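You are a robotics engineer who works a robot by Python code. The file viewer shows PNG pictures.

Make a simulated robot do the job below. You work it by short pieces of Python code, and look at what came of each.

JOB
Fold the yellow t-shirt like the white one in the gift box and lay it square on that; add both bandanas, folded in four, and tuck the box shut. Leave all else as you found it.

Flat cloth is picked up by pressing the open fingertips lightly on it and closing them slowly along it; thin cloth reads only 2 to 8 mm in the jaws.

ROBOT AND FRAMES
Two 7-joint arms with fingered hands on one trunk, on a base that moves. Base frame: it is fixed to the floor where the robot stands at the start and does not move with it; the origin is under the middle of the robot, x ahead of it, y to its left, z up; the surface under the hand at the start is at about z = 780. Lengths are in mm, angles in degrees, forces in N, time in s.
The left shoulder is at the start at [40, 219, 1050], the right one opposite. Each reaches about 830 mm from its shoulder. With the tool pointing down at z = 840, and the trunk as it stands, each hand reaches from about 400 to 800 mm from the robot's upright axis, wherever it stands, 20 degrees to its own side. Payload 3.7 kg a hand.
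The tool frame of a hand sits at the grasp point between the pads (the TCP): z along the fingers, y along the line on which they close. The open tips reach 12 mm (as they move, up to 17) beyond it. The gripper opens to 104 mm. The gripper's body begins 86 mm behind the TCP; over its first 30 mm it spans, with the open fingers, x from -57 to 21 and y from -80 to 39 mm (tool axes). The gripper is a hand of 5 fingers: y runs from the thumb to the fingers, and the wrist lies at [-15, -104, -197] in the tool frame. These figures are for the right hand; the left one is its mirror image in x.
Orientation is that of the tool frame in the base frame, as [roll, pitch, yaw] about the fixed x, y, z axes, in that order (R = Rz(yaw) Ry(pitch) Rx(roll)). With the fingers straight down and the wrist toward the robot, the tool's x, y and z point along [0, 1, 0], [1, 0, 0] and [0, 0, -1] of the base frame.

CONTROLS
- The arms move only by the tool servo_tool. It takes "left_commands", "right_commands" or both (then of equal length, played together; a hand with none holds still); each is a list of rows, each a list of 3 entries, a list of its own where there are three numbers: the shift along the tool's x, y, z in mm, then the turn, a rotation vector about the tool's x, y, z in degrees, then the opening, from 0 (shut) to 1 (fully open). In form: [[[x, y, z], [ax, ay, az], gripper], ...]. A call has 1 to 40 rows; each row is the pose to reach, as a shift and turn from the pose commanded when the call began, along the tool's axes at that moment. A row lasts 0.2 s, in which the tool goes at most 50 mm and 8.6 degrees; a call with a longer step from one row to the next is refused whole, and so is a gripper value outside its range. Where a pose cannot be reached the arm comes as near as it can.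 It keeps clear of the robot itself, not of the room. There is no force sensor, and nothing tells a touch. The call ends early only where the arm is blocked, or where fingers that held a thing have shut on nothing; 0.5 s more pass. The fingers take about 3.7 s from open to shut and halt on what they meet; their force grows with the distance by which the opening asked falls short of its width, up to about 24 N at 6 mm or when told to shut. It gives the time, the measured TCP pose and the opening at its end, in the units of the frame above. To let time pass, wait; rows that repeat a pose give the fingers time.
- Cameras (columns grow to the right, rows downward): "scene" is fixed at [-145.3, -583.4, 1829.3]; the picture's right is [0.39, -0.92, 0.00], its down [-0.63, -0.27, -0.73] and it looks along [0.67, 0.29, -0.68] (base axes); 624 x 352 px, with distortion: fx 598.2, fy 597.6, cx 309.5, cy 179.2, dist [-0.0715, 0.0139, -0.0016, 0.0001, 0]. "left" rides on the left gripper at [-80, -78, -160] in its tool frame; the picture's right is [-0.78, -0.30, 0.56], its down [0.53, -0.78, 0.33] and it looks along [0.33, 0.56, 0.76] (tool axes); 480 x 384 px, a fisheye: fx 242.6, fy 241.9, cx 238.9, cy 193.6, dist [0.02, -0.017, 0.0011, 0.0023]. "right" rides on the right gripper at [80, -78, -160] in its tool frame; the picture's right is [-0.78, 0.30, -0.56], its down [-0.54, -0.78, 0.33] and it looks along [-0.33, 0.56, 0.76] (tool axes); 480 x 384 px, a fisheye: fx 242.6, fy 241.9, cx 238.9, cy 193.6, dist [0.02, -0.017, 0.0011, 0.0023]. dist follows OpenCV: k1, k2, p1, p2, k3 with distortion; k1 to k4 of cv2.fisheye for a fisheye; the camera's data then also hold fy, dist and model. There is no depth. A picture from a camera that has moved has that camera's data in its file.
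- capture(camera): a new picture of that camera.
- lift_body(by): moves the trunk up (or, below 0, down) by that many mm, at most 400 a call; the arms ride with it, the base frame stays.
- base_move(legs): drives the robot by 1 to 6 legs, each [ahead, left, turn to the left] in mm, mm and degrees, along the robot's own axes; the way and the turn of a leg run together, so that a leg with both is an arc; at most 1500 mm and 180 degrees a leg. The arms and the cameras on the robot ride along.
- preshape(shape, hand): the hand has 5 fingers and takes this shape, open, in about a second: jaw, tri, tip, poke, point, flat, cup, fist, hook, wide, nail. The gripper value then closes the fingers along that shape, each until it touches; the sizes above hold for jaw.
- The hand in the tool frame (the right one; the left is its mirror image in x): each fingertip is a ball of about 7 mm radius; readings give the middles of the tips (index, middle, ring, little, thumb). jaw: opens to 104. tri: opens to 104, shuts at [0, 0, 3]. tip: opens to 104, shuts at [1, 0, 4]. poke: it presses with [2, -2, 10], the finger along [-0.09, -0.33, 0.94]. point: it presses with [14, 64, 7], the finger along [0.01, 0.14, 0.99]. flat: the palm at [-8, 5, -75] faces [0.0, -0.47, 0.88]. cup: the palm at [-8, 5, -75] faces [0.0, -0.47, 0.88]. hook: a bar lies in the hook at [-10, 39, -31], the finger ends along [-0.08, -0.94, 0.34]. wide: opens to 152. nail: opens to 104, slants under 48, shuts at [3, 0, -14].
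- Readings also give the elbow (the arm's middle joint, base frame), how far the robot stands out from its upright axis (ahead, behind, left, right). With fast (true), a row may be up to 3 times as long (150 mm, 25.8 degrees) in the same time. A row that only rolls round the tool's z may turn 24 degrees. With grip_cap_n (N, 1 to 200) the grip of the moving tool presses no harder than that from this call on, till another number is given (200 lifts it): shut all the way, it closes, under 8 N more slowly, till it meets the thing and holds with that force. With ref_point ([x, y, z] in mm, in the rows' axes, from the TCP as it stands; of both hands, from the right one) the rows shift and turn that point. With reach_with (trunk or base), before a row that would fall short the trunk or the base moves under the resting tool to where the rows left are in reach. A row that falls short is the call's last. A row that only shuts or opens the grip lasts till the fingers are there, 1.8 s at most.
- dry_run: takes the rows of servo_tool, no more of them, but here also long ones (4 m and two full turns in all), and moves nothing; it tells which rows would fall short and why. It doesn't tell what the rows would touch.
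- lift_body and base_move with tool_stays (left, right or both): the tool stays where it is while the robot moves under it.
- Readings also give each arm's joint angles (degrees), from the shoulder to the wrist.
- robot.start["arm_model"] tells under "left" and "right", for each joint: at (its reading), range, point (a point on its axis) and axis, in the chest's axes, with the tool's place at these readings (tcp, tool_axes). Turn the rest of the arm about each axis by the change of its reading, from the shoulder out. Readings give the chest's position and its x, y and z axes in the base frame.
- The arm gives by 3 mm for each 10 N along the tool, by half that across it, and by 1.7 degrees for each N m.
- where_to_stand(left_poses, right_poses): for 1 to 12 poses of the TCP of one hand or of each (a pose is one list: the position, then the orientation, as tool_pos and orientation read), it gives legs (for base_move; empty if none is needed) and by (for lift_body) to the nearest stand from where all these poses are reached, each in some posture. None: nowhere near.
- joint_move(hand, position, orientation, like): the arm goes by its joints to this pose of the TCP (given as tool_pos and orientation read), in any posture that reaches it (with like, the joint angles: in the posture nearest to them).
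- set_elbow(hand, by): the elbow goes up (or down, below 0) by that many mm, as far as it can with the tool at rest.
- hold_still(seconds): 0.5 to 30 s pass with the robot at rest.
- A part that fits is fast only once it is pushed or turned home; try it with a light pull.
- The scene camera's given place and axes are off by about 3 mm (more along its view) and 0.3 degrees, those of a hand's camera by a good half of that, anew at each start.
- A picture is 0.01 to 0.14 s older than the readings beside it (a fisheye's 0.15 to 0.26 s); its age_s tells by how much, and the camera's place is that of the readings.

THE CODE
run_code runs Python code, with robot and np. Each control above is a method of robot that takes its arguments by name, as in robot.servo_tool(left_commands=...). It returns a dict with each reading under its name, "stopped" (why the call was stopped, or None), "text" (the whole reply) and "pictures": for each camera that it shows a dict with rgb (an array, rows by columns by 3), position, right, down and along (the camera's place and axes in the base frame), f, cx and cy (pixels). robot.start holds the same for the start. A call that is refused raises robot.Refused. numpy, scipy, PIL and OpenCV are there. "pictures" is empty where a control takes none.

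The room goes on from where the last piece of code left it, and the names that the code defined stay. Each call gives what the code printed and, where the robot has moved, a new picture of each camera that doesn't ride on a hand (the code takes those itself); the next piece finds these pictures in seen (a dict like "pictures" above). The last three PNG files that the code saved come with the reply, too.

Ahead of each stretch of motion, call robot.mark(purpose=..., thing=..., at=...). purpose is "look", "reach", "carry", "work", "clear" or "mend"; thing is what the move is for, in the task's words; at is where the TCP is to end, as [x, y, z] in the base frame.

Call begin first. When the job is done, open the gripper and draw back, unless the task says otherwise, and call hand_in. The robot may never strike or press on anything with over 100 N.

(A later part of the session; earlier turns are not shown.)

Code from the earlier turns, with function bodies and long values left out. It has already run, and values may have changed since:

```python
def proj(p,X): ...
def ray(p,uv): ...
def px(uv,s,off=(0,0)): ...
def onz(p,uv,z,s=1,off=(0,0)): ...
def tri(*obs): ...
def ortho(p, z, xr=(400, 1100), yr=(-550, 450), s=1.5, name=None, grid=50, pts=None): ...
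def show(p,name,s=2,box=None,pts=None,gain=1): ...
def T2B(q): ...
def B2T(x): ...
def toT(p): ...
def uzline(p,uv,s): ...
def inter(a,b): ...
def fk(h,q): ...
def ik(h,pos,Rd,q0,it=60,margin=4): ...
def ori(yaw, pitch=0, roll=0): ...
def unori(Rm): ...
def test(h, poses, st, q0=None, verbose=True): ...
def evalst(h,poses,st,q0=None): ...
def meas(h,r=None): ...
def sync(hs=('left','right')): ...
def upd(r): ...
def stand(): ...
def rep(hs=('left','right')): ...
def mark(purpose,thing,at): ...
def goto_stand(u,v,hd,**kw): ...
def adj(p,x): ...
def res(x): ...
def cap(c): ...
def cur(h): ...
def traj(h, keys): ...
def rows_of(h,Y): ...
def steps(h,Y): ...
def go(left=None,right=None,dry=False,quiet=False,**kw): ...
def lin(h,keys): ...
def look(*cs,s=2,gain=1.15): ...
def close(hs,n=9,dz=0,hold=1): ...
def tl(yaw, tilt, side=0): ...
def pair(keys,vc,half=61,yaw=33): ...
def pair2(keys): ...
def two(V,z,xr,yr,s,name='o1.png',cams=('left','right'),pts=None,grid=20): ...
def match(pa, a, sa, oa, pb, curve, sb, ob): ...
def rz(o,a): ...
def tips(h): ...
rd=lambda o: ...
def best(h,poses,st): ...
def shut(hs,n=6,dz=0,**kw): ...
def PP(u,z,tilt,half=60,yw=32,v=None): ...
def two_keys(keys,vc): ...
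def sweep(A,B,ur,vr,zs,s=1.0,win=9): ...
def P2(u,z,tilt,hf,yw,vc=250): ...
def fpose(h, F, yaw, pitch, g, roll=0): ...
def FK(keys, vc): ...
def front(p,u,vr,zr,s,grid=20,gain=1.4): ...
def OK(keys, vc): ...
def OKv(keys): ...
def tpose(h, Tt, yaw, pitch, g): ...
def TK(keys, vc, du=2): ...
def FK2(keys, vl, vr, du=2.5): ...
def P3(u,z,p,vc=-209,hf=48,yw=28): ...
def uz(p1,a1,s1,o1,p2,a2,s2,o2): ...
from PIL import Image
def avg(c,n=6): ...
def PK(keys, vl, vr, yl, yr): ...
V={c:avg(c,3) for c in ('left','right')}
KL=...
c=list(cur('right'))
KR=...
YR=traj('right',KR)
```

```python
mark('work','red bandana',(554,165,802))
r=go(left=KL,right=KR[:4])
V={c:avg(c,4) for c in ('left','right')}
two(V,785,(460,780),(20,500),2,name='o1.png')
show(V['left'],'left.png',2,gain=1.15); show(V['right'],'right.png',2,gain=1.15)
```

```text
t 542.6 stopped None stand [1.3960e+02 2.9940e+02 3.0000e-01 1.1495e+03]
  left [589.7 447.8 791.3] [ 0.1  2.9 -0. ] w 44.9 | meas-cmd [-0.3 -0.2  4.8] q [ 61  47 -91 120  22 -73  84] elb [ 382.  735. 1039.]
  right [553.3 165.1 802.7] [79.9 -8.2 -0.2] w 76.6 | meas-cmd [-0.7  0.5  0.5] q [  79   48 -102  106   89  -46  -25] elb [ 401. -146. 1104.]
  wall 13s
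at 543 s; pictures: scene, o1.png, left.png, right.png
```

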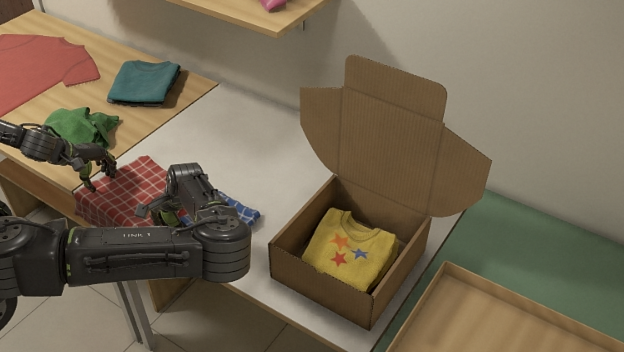

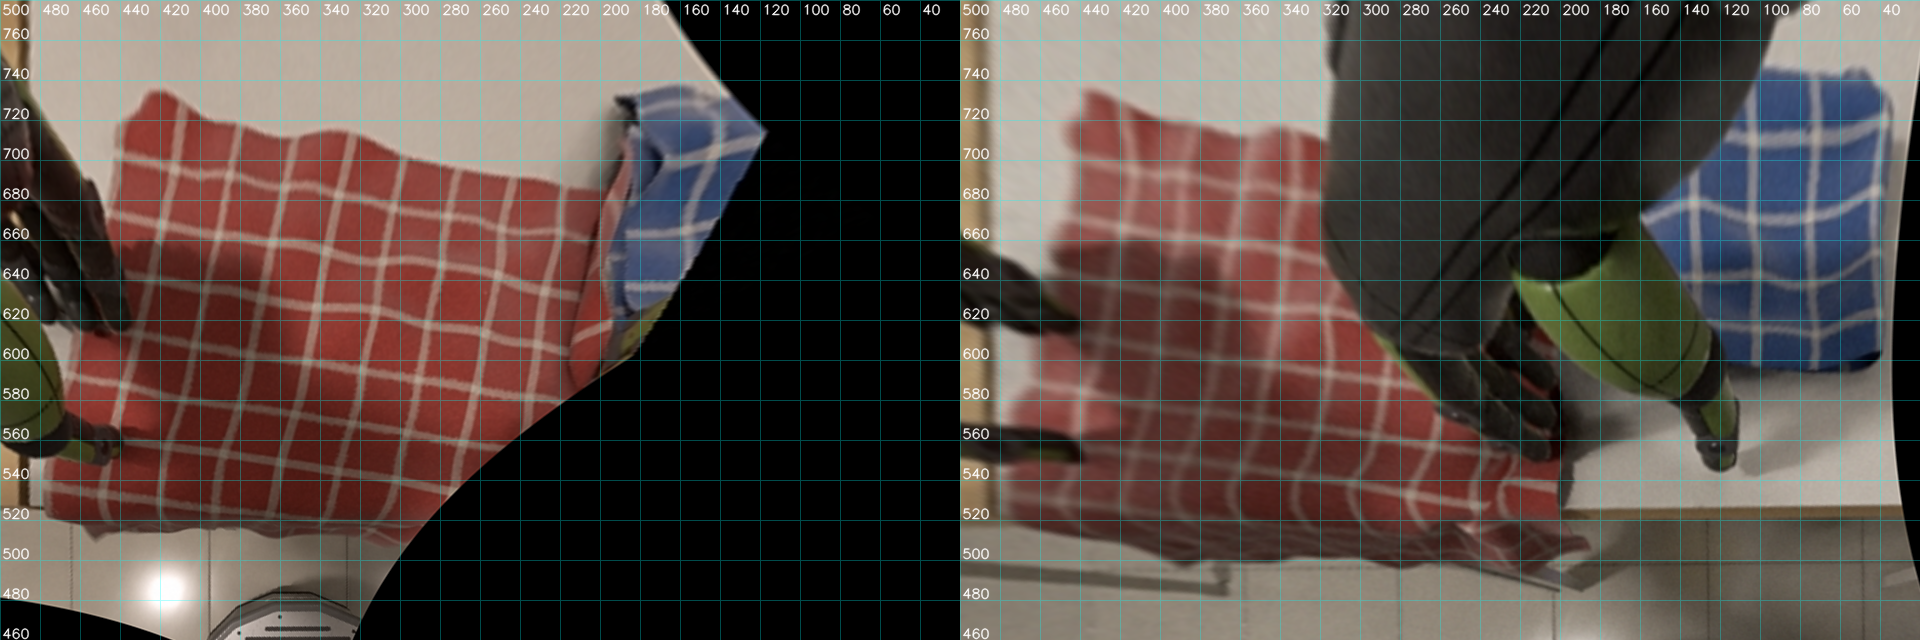

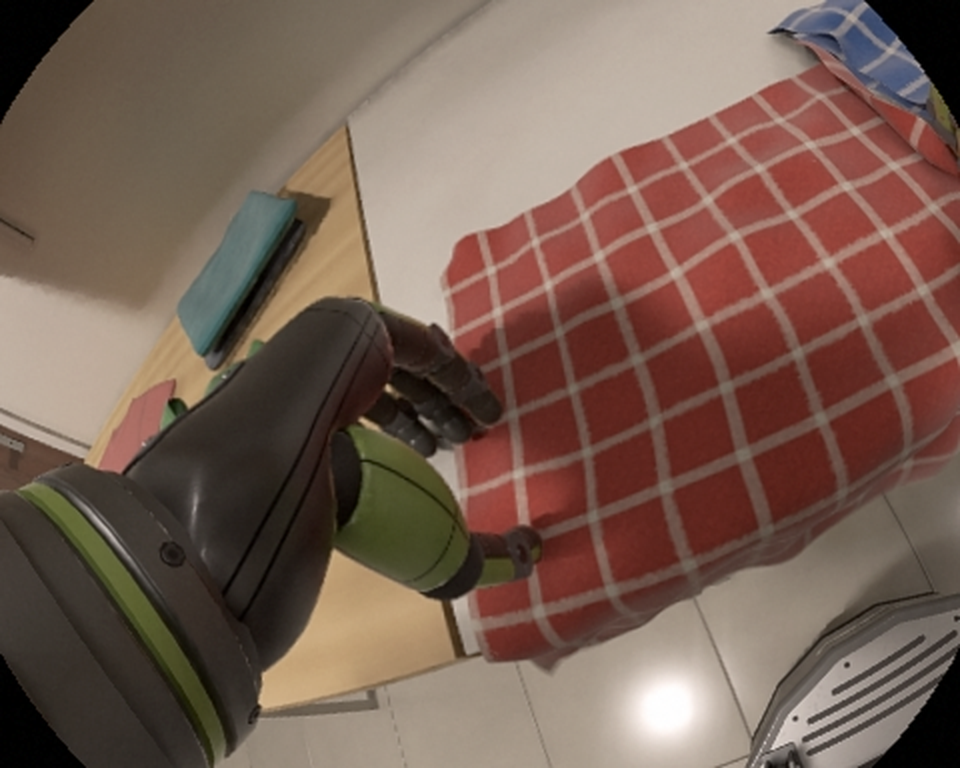

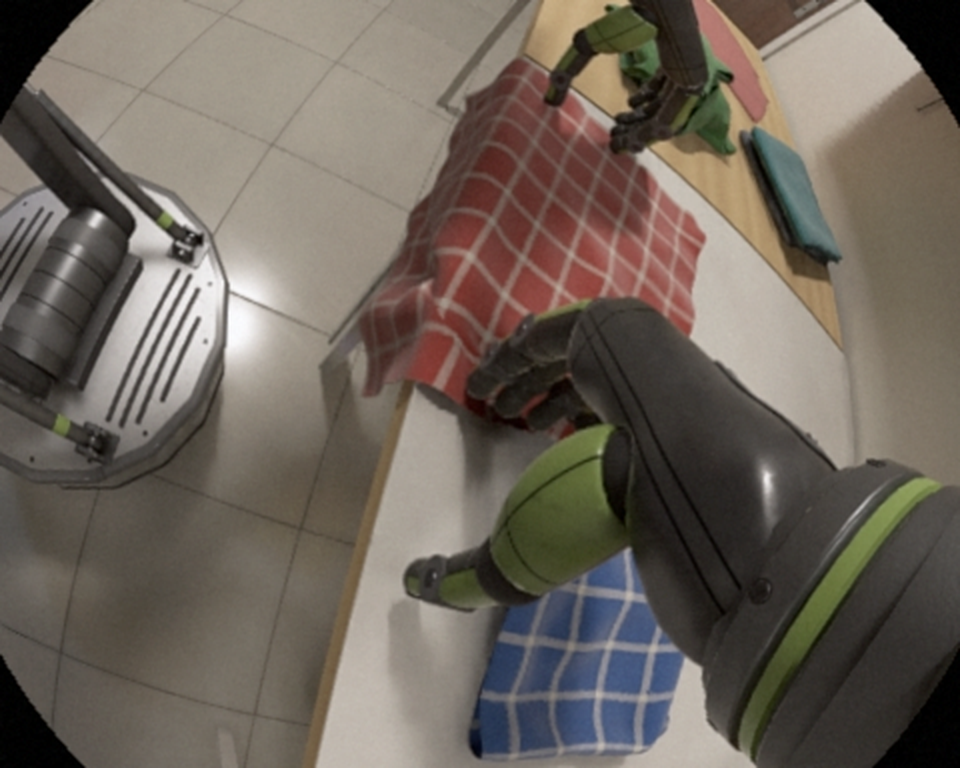

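```python
V={c:avg(c,8) for c in ('left','right')}
show(V['right'],'right.png',7,(170,100,340,260),gain=1.3)
show(V['left'],'left.png',7,(340,0,480,240),gain=1.2)
print(np.round(tips('right'),1))
two(V,786,(480,750),(150,350),4.5,name='o1.png')
```

```text
[[554.4 208.7 792.3]
 [571.8 206.7 791.9]
 [587.3 204.8 796.5]
 [604.1 204.8 809.9]
 [545.4 120.8 806.1]]
at 544 s; pictures: right.png, left.png, o1.png
```

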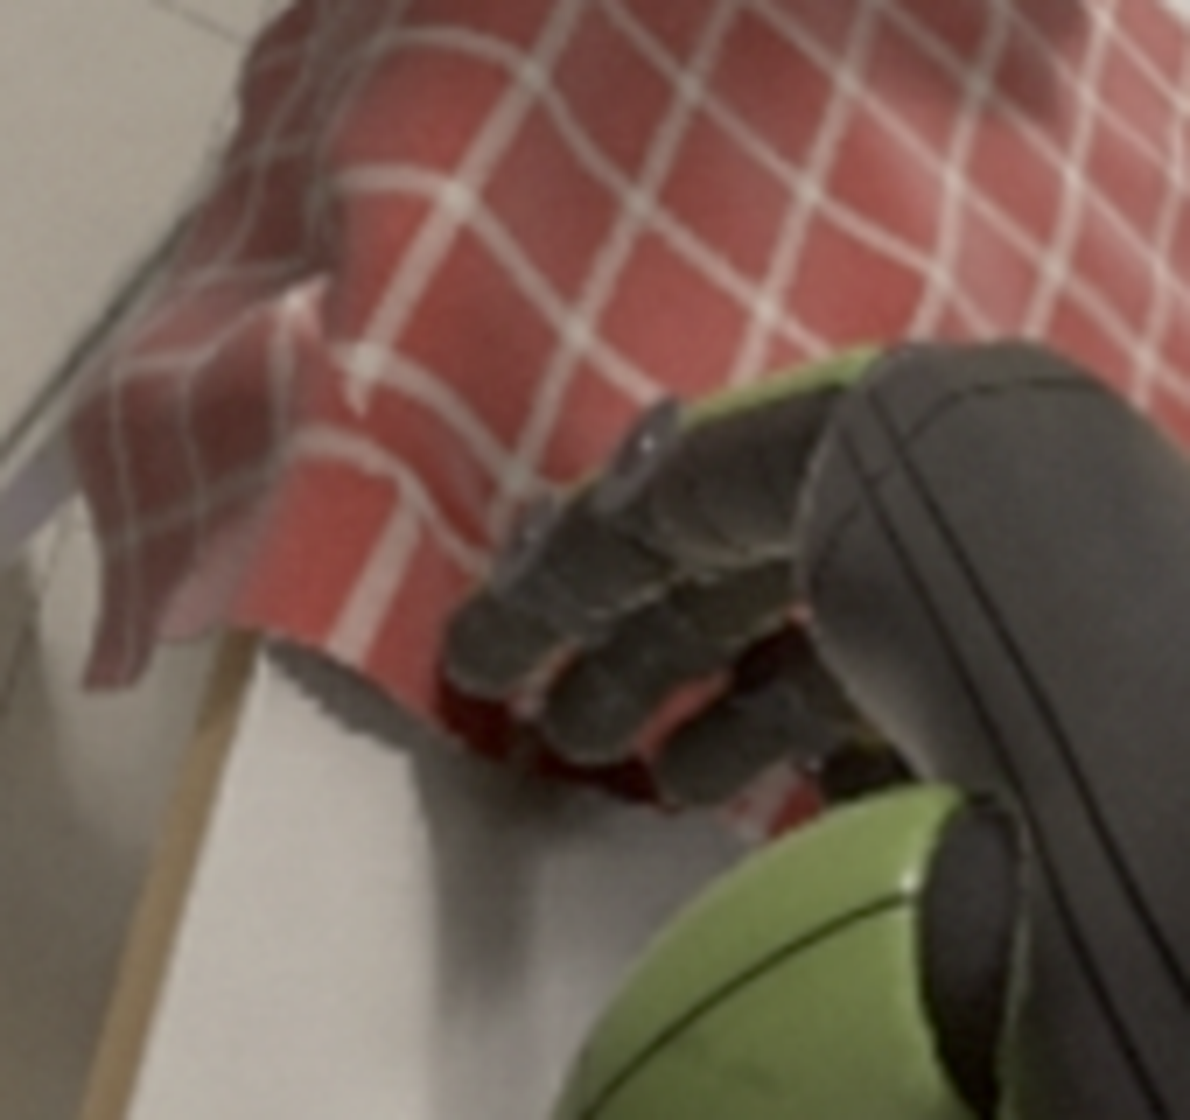

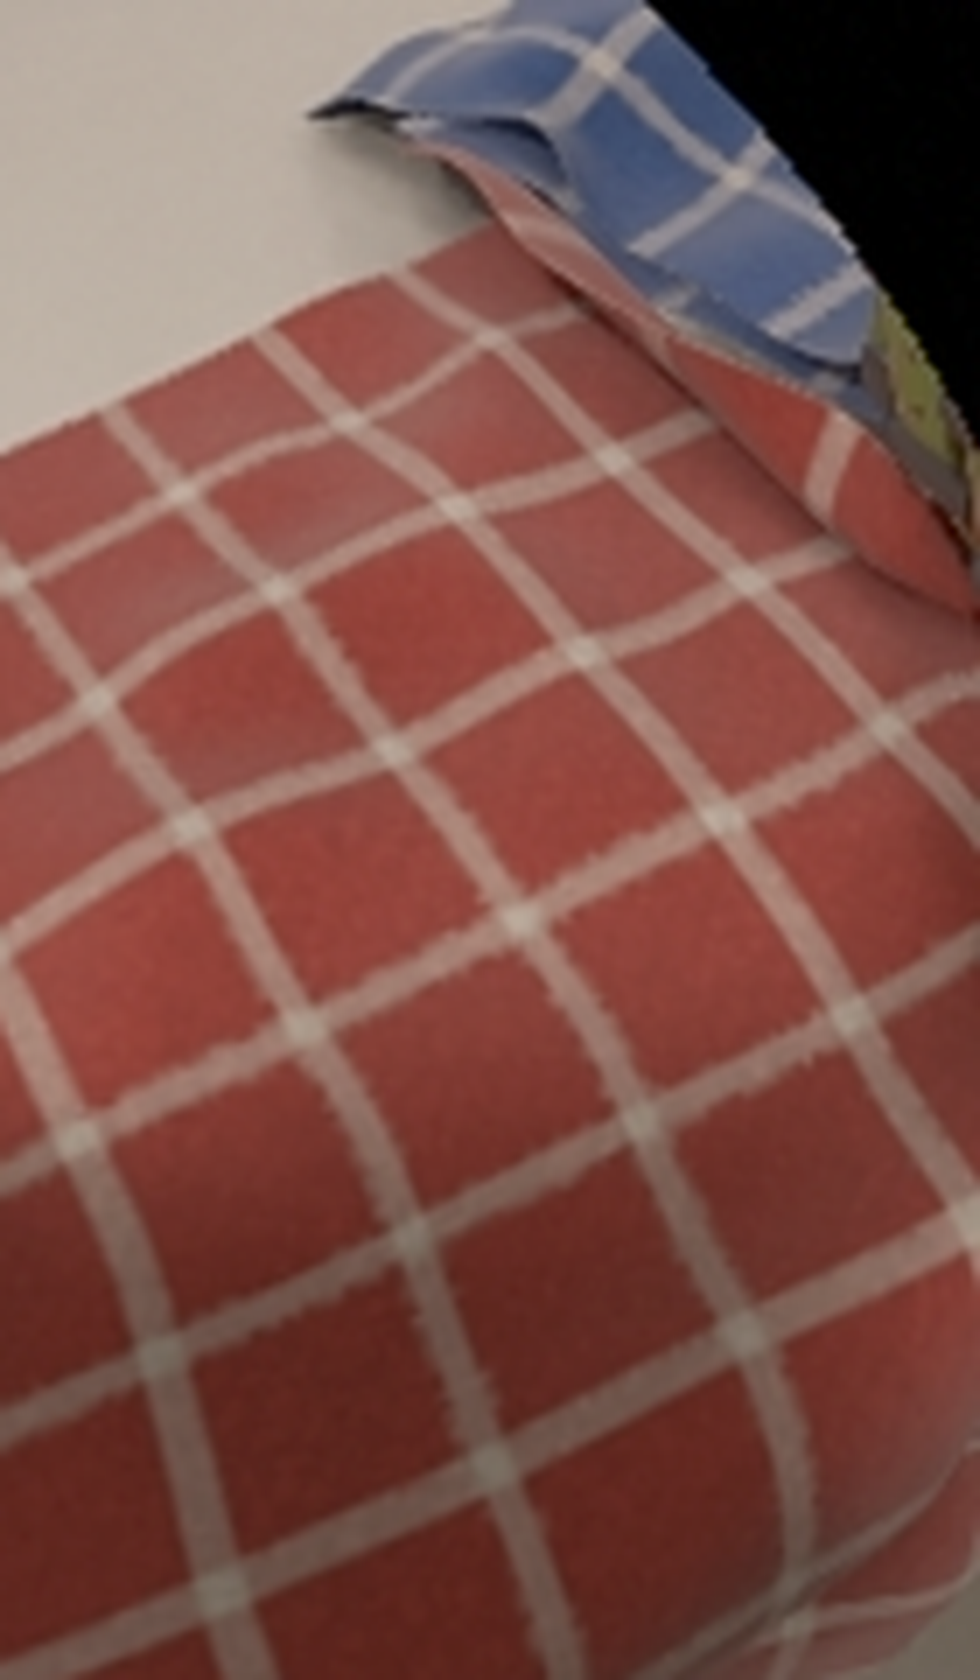

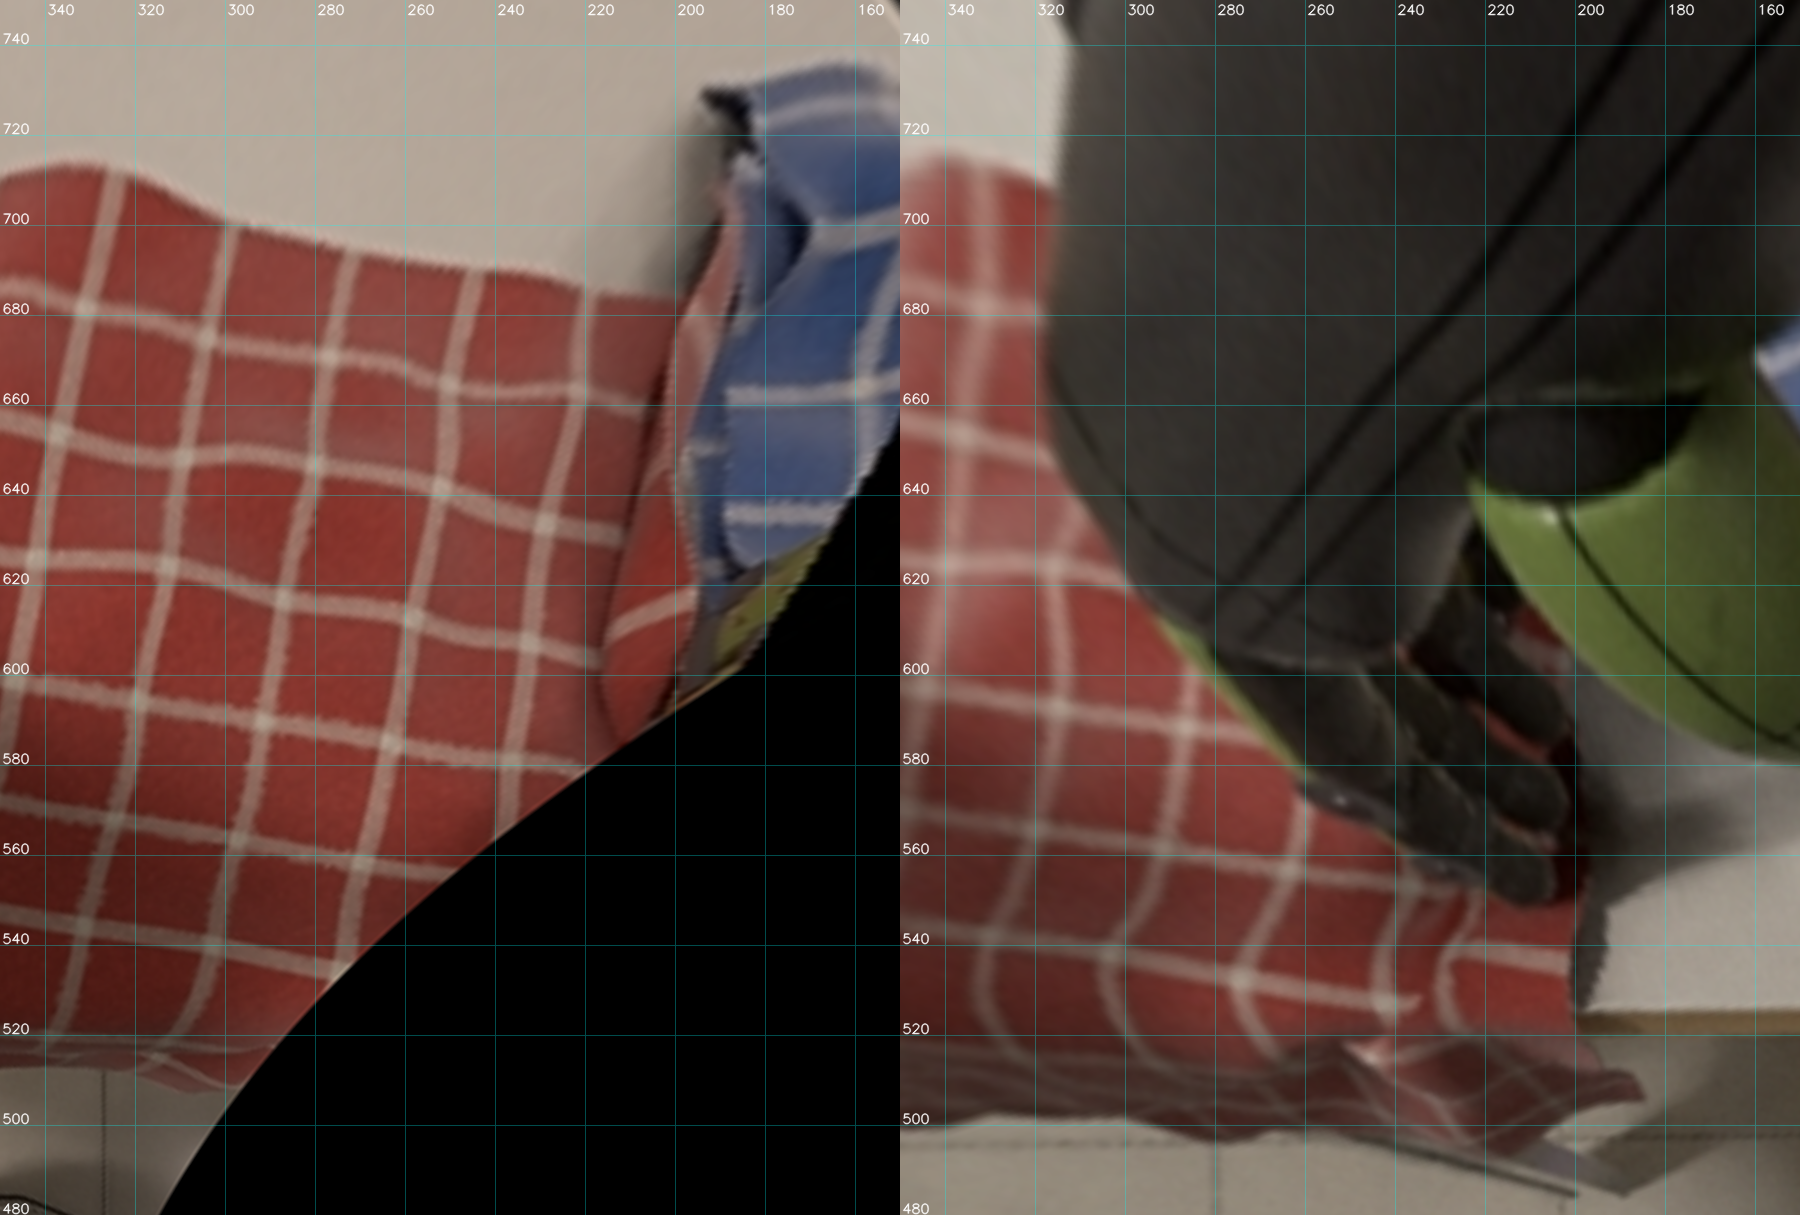

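```python
KR=[(2,fpose('right',(563,211,787.5),80,-8,.72)),(3,fpose('right',(564,211,787.5),80,-8,.72)),(7,fpose('right',(589,216,787.5),80,-8,.72)),
    (10,fpose('right',(588,219,815),72,-6,.66)),(22,[572,226,828,-3,3,0,.42])]
go(right=KR,dry=True)
mark('reach','red bandana',(572,226,828))
r=go(right=KR)
V={c:avg(c,5) for c in ('left','right')}
two(V,785,(480,760),(130,490),2.6,name='o1.png')
show(V['left'],'left.png',2,gain=1.15); show(V['right'],'right.png',2,gain=1.15)
```

```text
{'right': (np.float64(12.7), np.float64(8.3))}
every row is in reach
right fingertips at the last pose, as now bent (base frame): [[647.0, 114.0, 827.0], [644.0, 97.0, 827.0], [640.0, 82.0, 831.0], [638.0, 66.0, 845.0], [559.0, 129.0, 823.0]]
t 548.6 stopped None stand [1.3960e+02 2.9940e+02 3.0000e-01 1.1486e+03]
  right [571.1 227.  829.3] [-3.2  2.9  0. ] w 42.9 | meas-cmd [-0.9  1.   1.3] q [ 67  32 -92 122  26 -91  93] elb [ 436.  -75. 1038.]
  wall 14s
at 549 s; pictures: scene, o1.png, left.png, right.png
```

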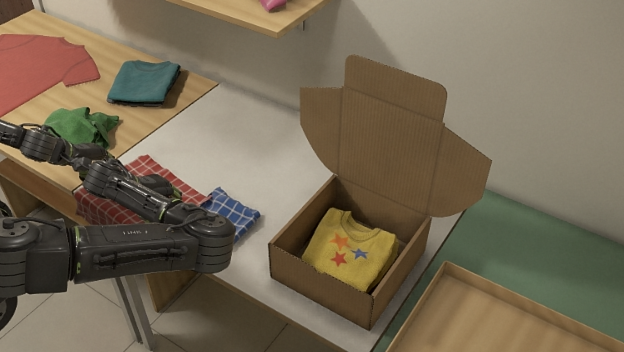

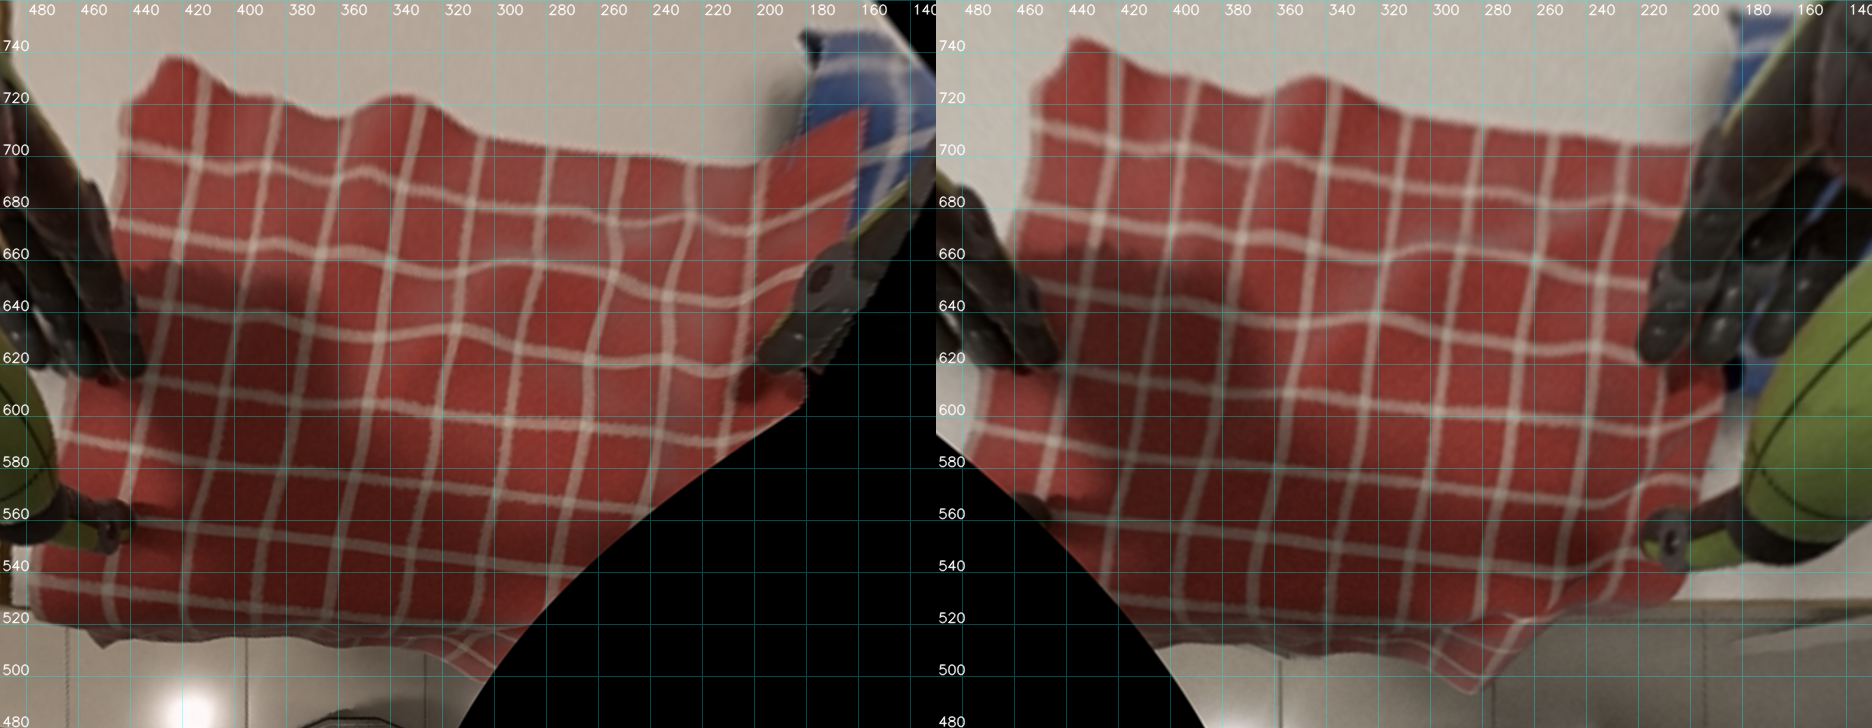

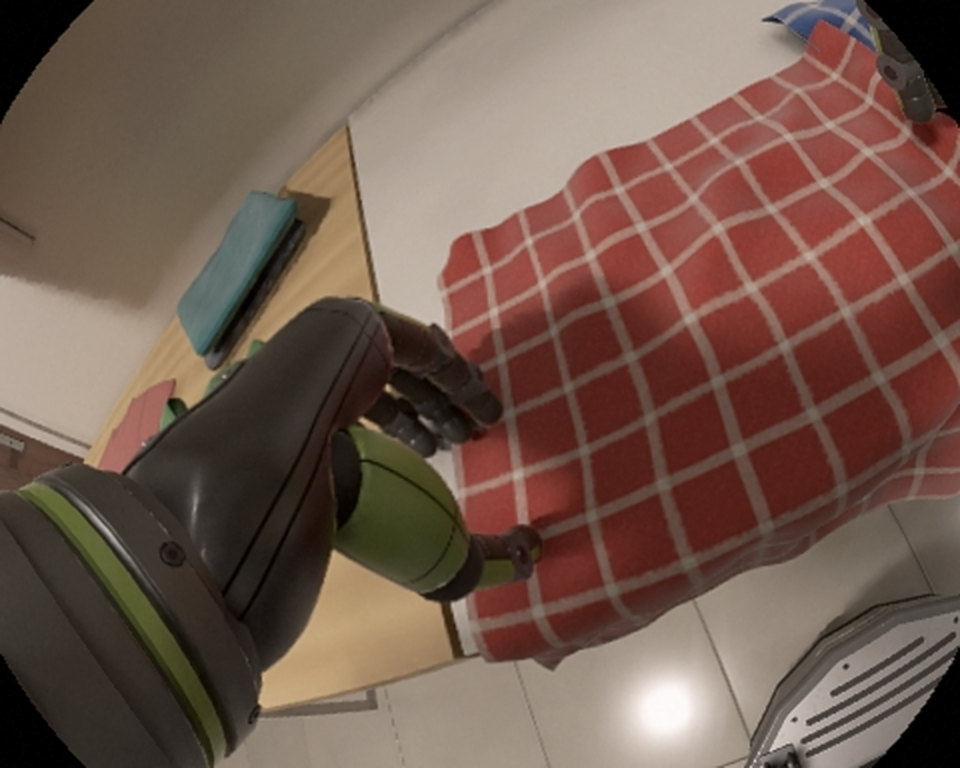

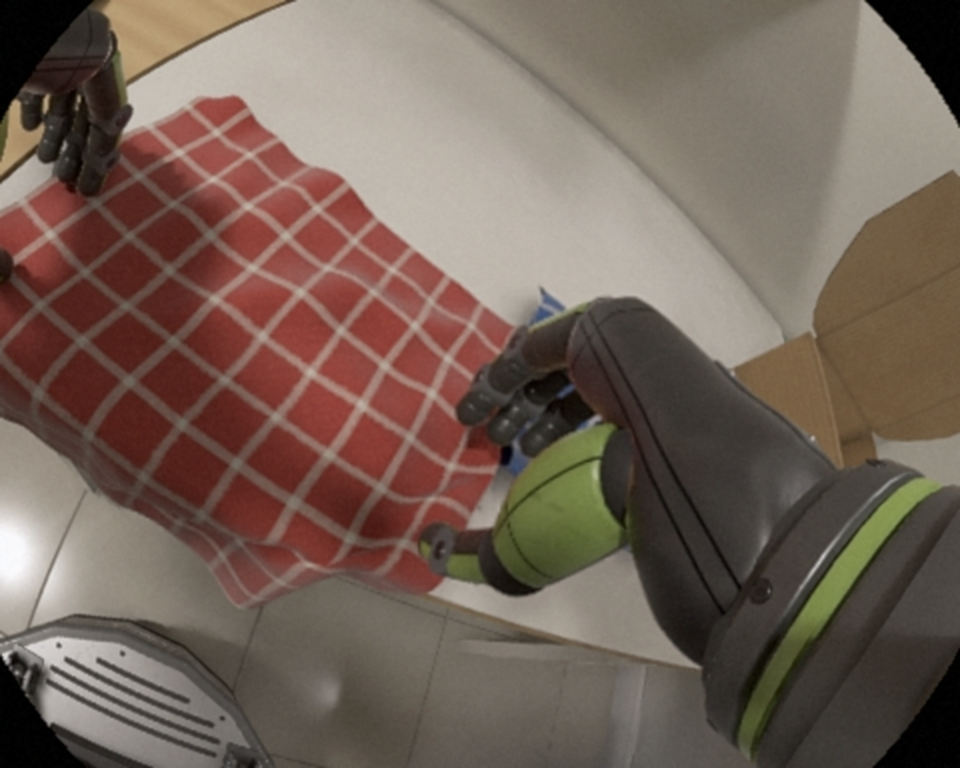

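```python
V={c:avg(c,10) for c in ('left','right')}
show(V['left'],'left.png',12,(365,0,480,90),gain=1.2)
show(V['right'],'right.png',7,(100,180,290,320),gain=1.3)
p=avg('scene',10); show(p,'scene_z.png',12,(170,170,280,250),gain=1.1)
```

```text
at 549 s; pictures: left.png, right.png, scene_z.png
```

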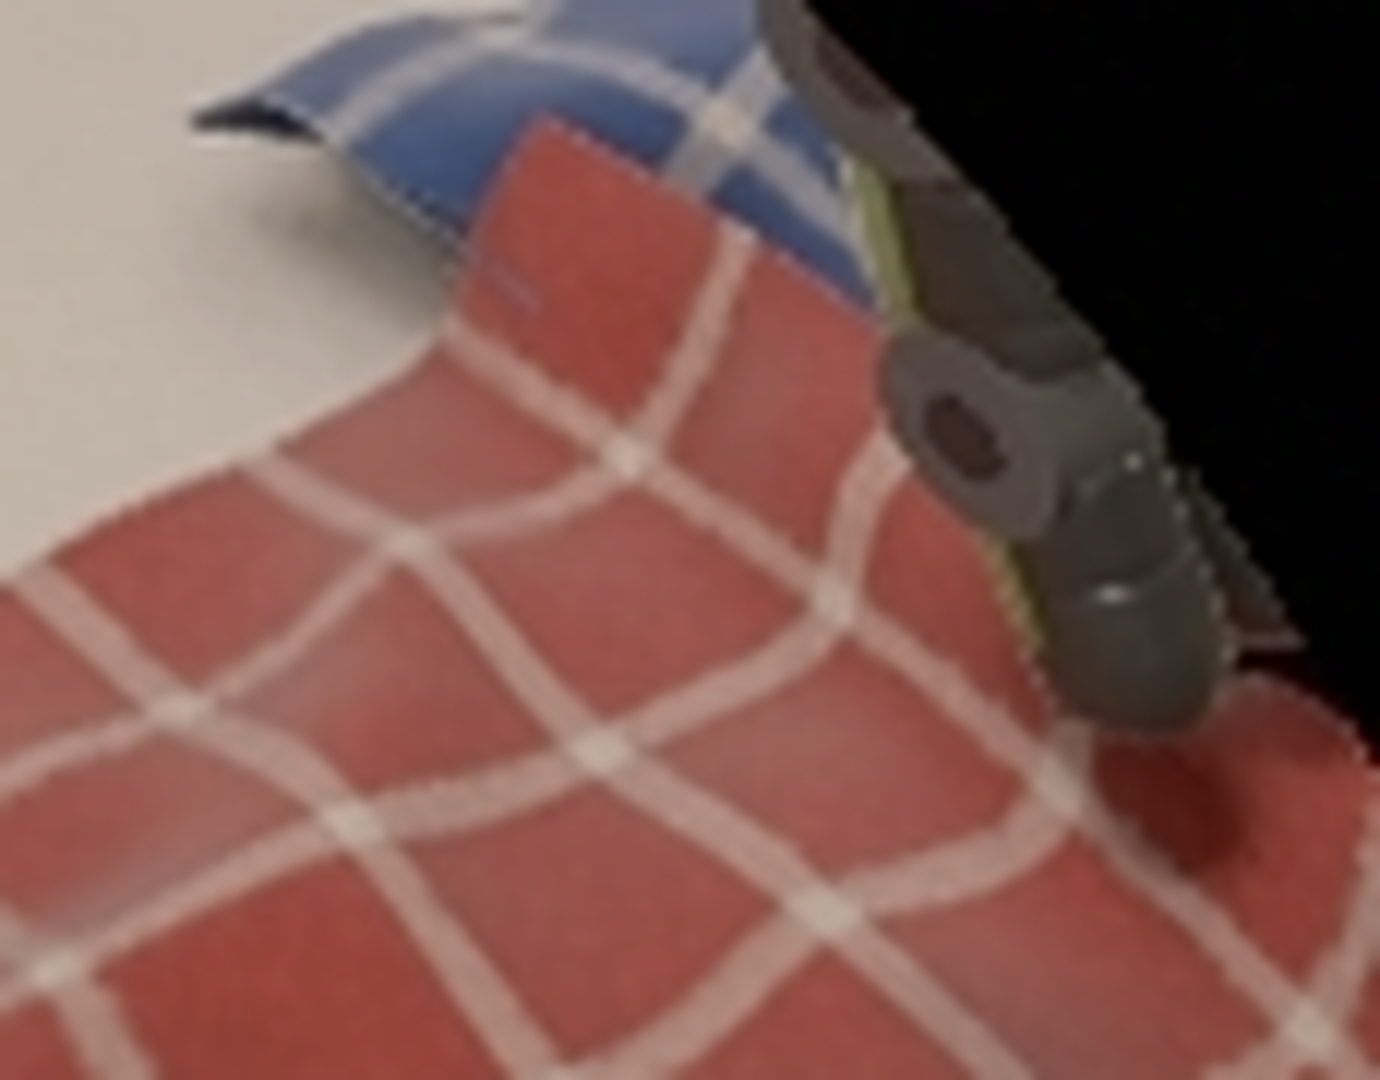

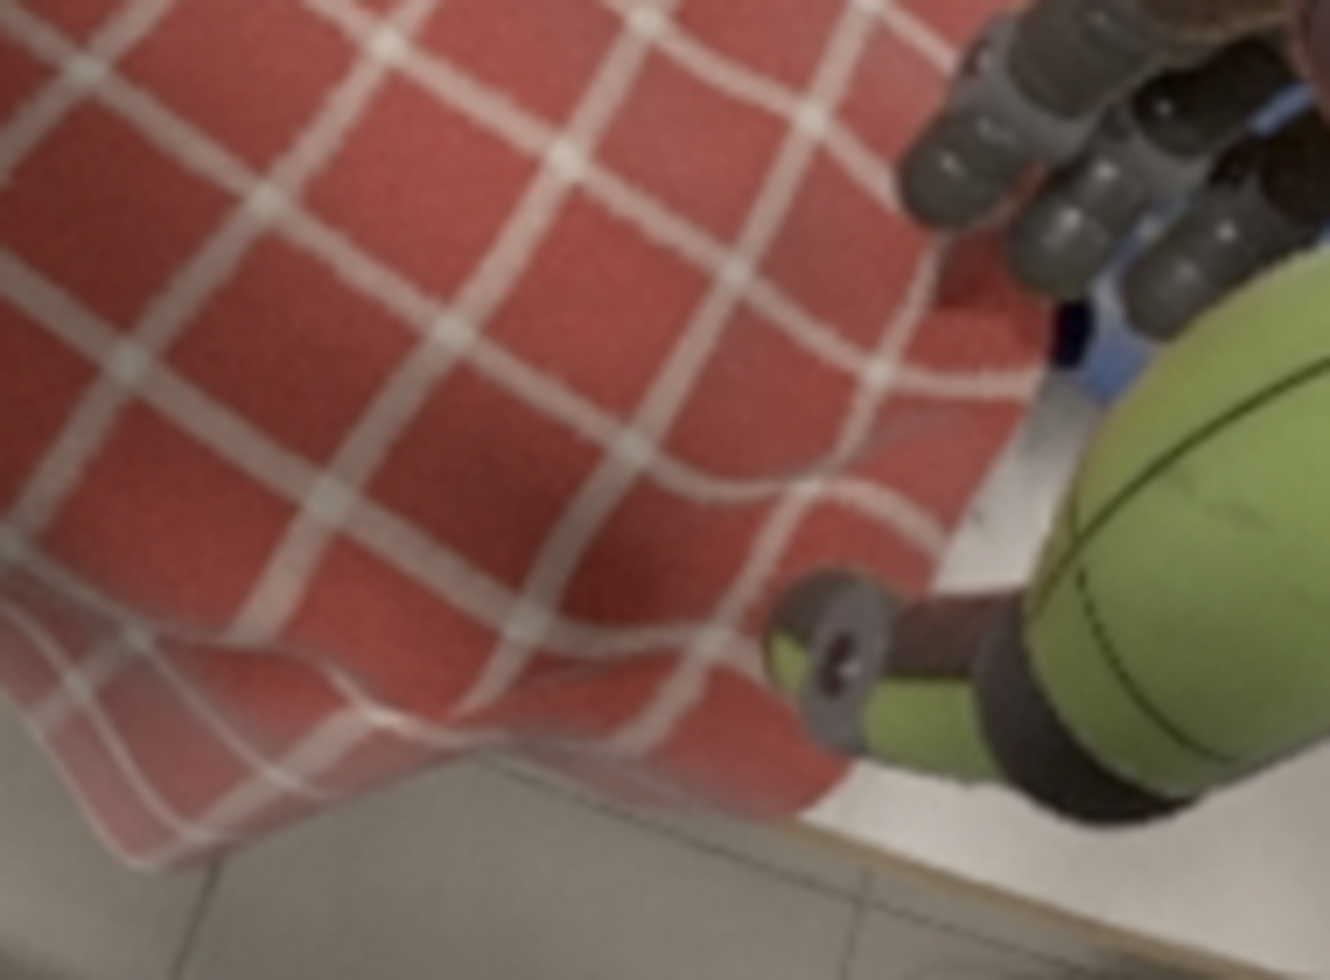

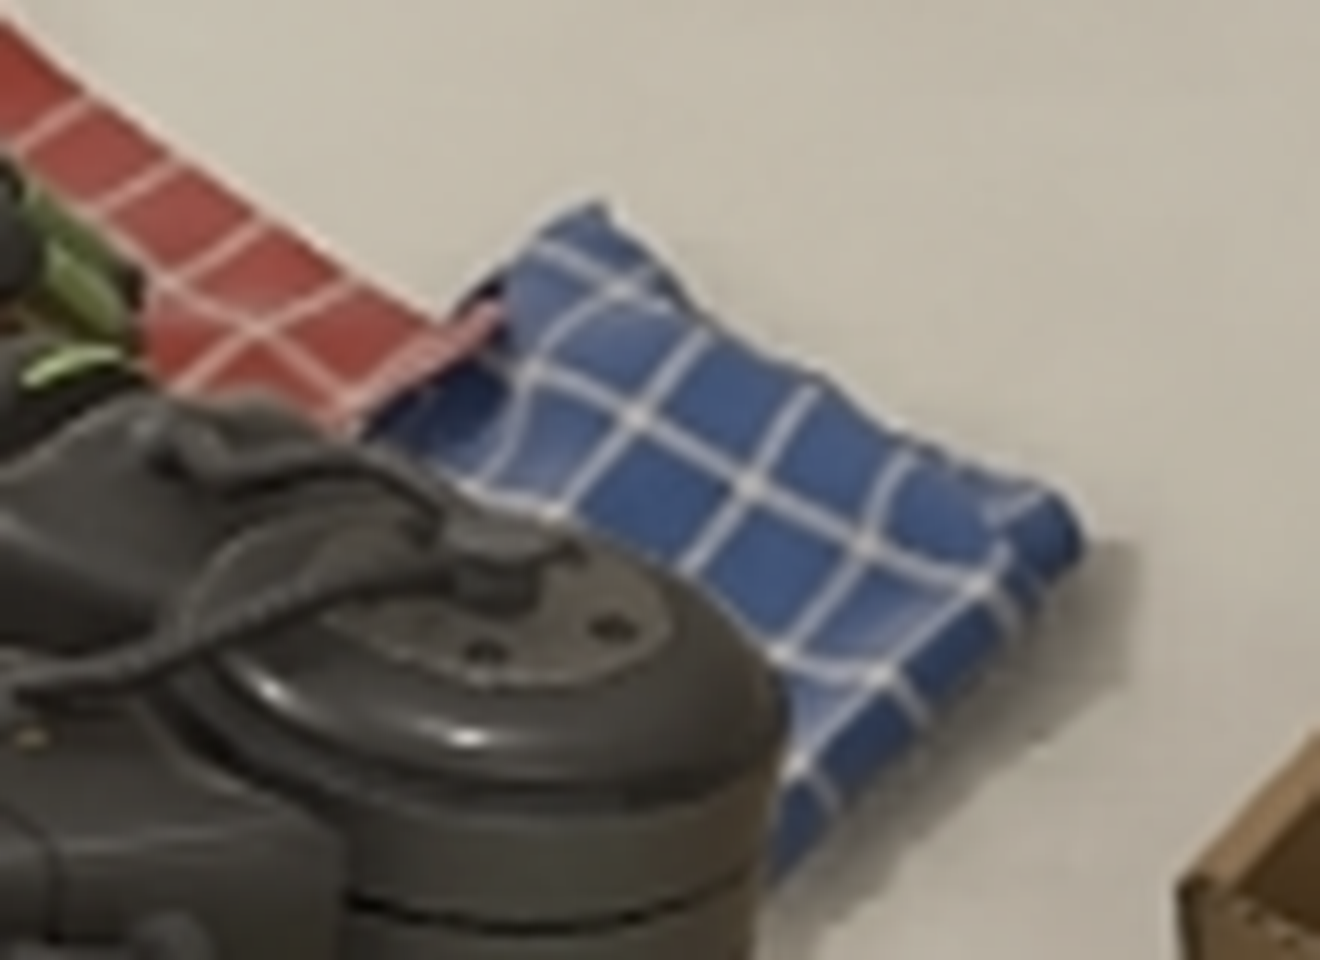

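```python
mark('reach','red bandana',(567,226,789))
r=go(right=[(3,[568,226,803,-6,3,0,.42]),(6,[567,226,789,-6,3,0,.42])])
mark('work','red bandana',(567,226,789))
a={}
for h in ('left','right'):
    e=cur(h).copy(); e[6]=.2
    a[h]=lin(h,[(5,e)])
r=go(**a,grip_cap_n=12)
V={c:avg(c,4) for c in ('left','right')}
show(V['left'],'left.png',5,(160,130,420,340),gain=1.25); show(V['right'],'right.png',5,(60,130,320,340),gain=1.25)
```

```text
t 550.3 stopped None stand [1.3960e+02 2.9940e+02 3.0000e-01 1.1486e+03]
  right [566.6 227.7 794.8] [-6.2  2.9  0.5] w 43.6 | meas-cmd [-0.4  1.7  5.8] q [ 62  31 -93 118  21 -90  97] elb [ 430.  -68. 1016.]
  wall 5s
t 553.6 stopped None stand [1.3970e+02 2.9950e+02 3.0000e-01 1.1487e+03]
  left [589.9 447.6 787.9] [0.2 3.3 0. ] w 18.8 | meas-cmd [-0.1 -0.4  1.4] q [ 61  47 -91 120  20 -74  85] elb [ 382.  735. 1036.]
  right [567.6 226.7 792.3] [-6.2  3.5  0.2] w 15.8 | meas-cmd [0.6 0.7 3.3] q [ 62  31 -94 118  20 -90  97] elb [ 428.  -68. 1015.]
  wall 13s
at 554 s; pictures: scene, left.png, right.png
```

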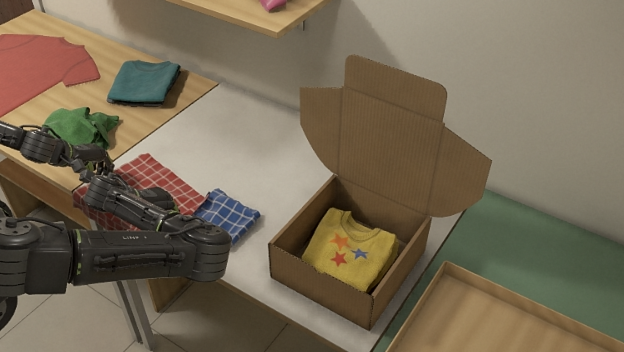

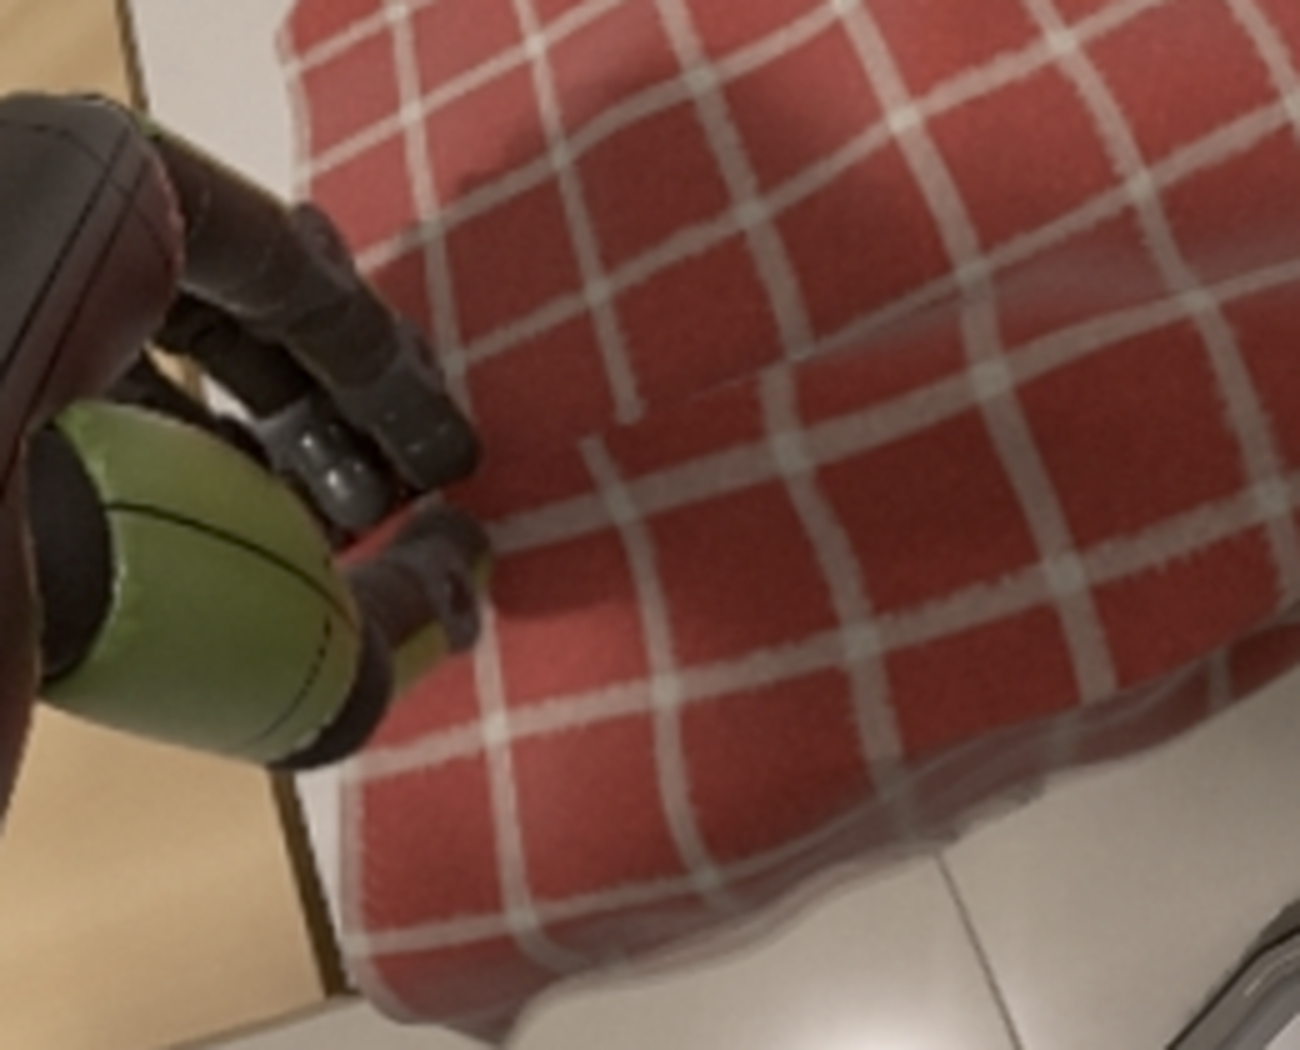

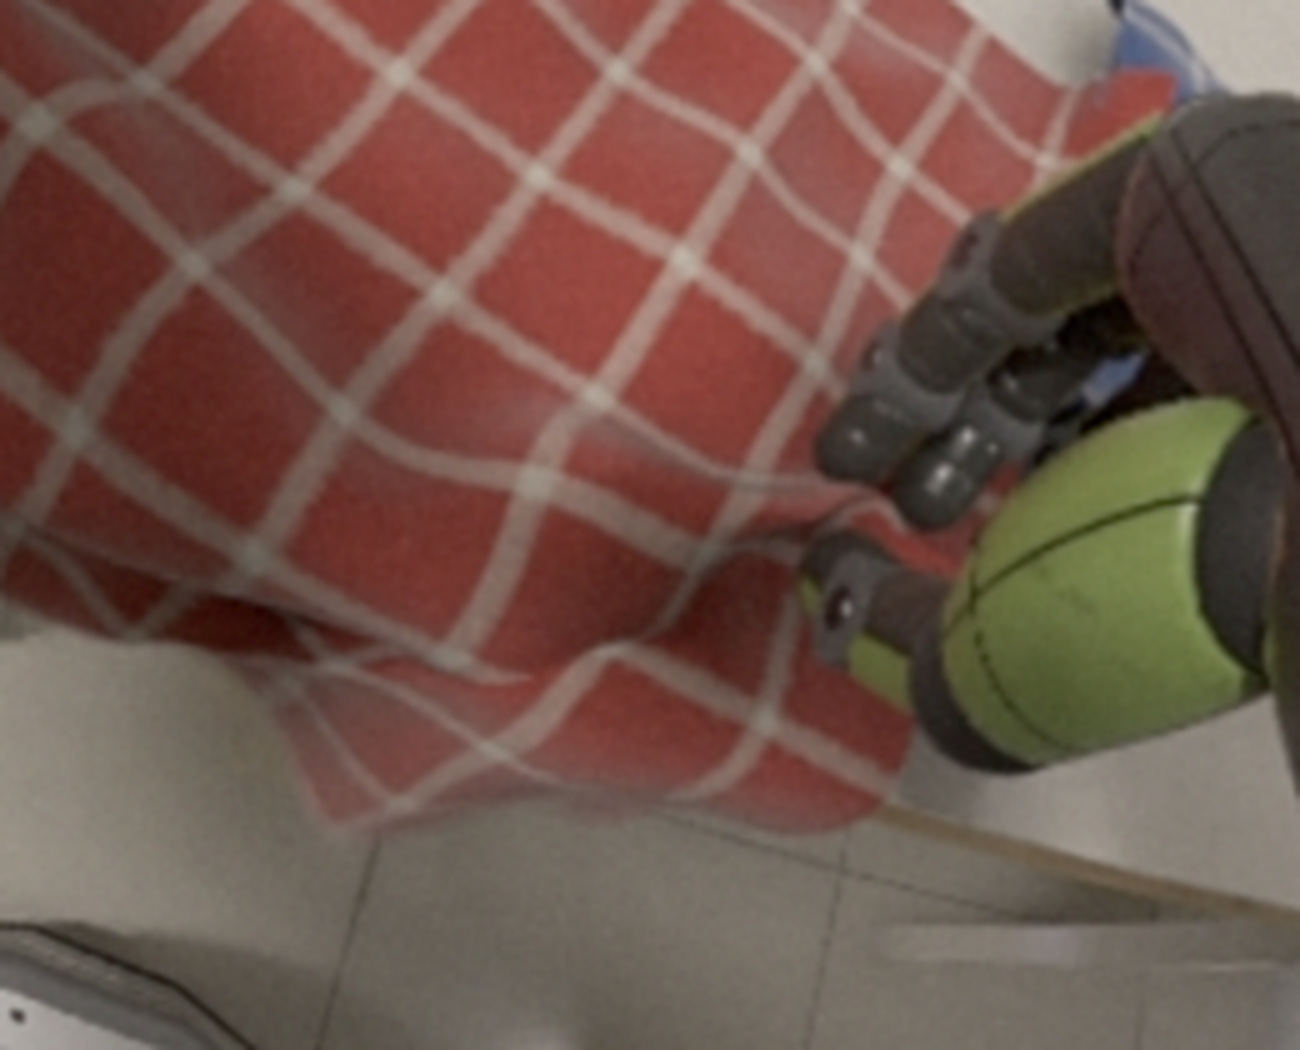

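```python
V={c:avg(c,8) for c in ('left','right')}
TL=tips('left');TR=tips('right')
print(np.round(TL,1));print(np.round(TR,1))
two(V,783,(490,740),(160,490),2.9,name='o1.png',pts=list(TL[[0,1,4]])+list(TR[[0,1,4]]))
```

```text
[[604.1 440.9 787.2]
 [604.7 458.6 785.8]
 [603.1 475.7 788.5]
 [604.2 489.8 801.7]
 [584.1 446.6 787.7]]
[[581.7 231.7 790.2]
 [581.3 214.6 790.3]
 [575.7 199.1 792.7]
 [574.9 182.6 804.8]
 [559.6 229.  790.7]]
at 555 s; pictures: o1.png
```

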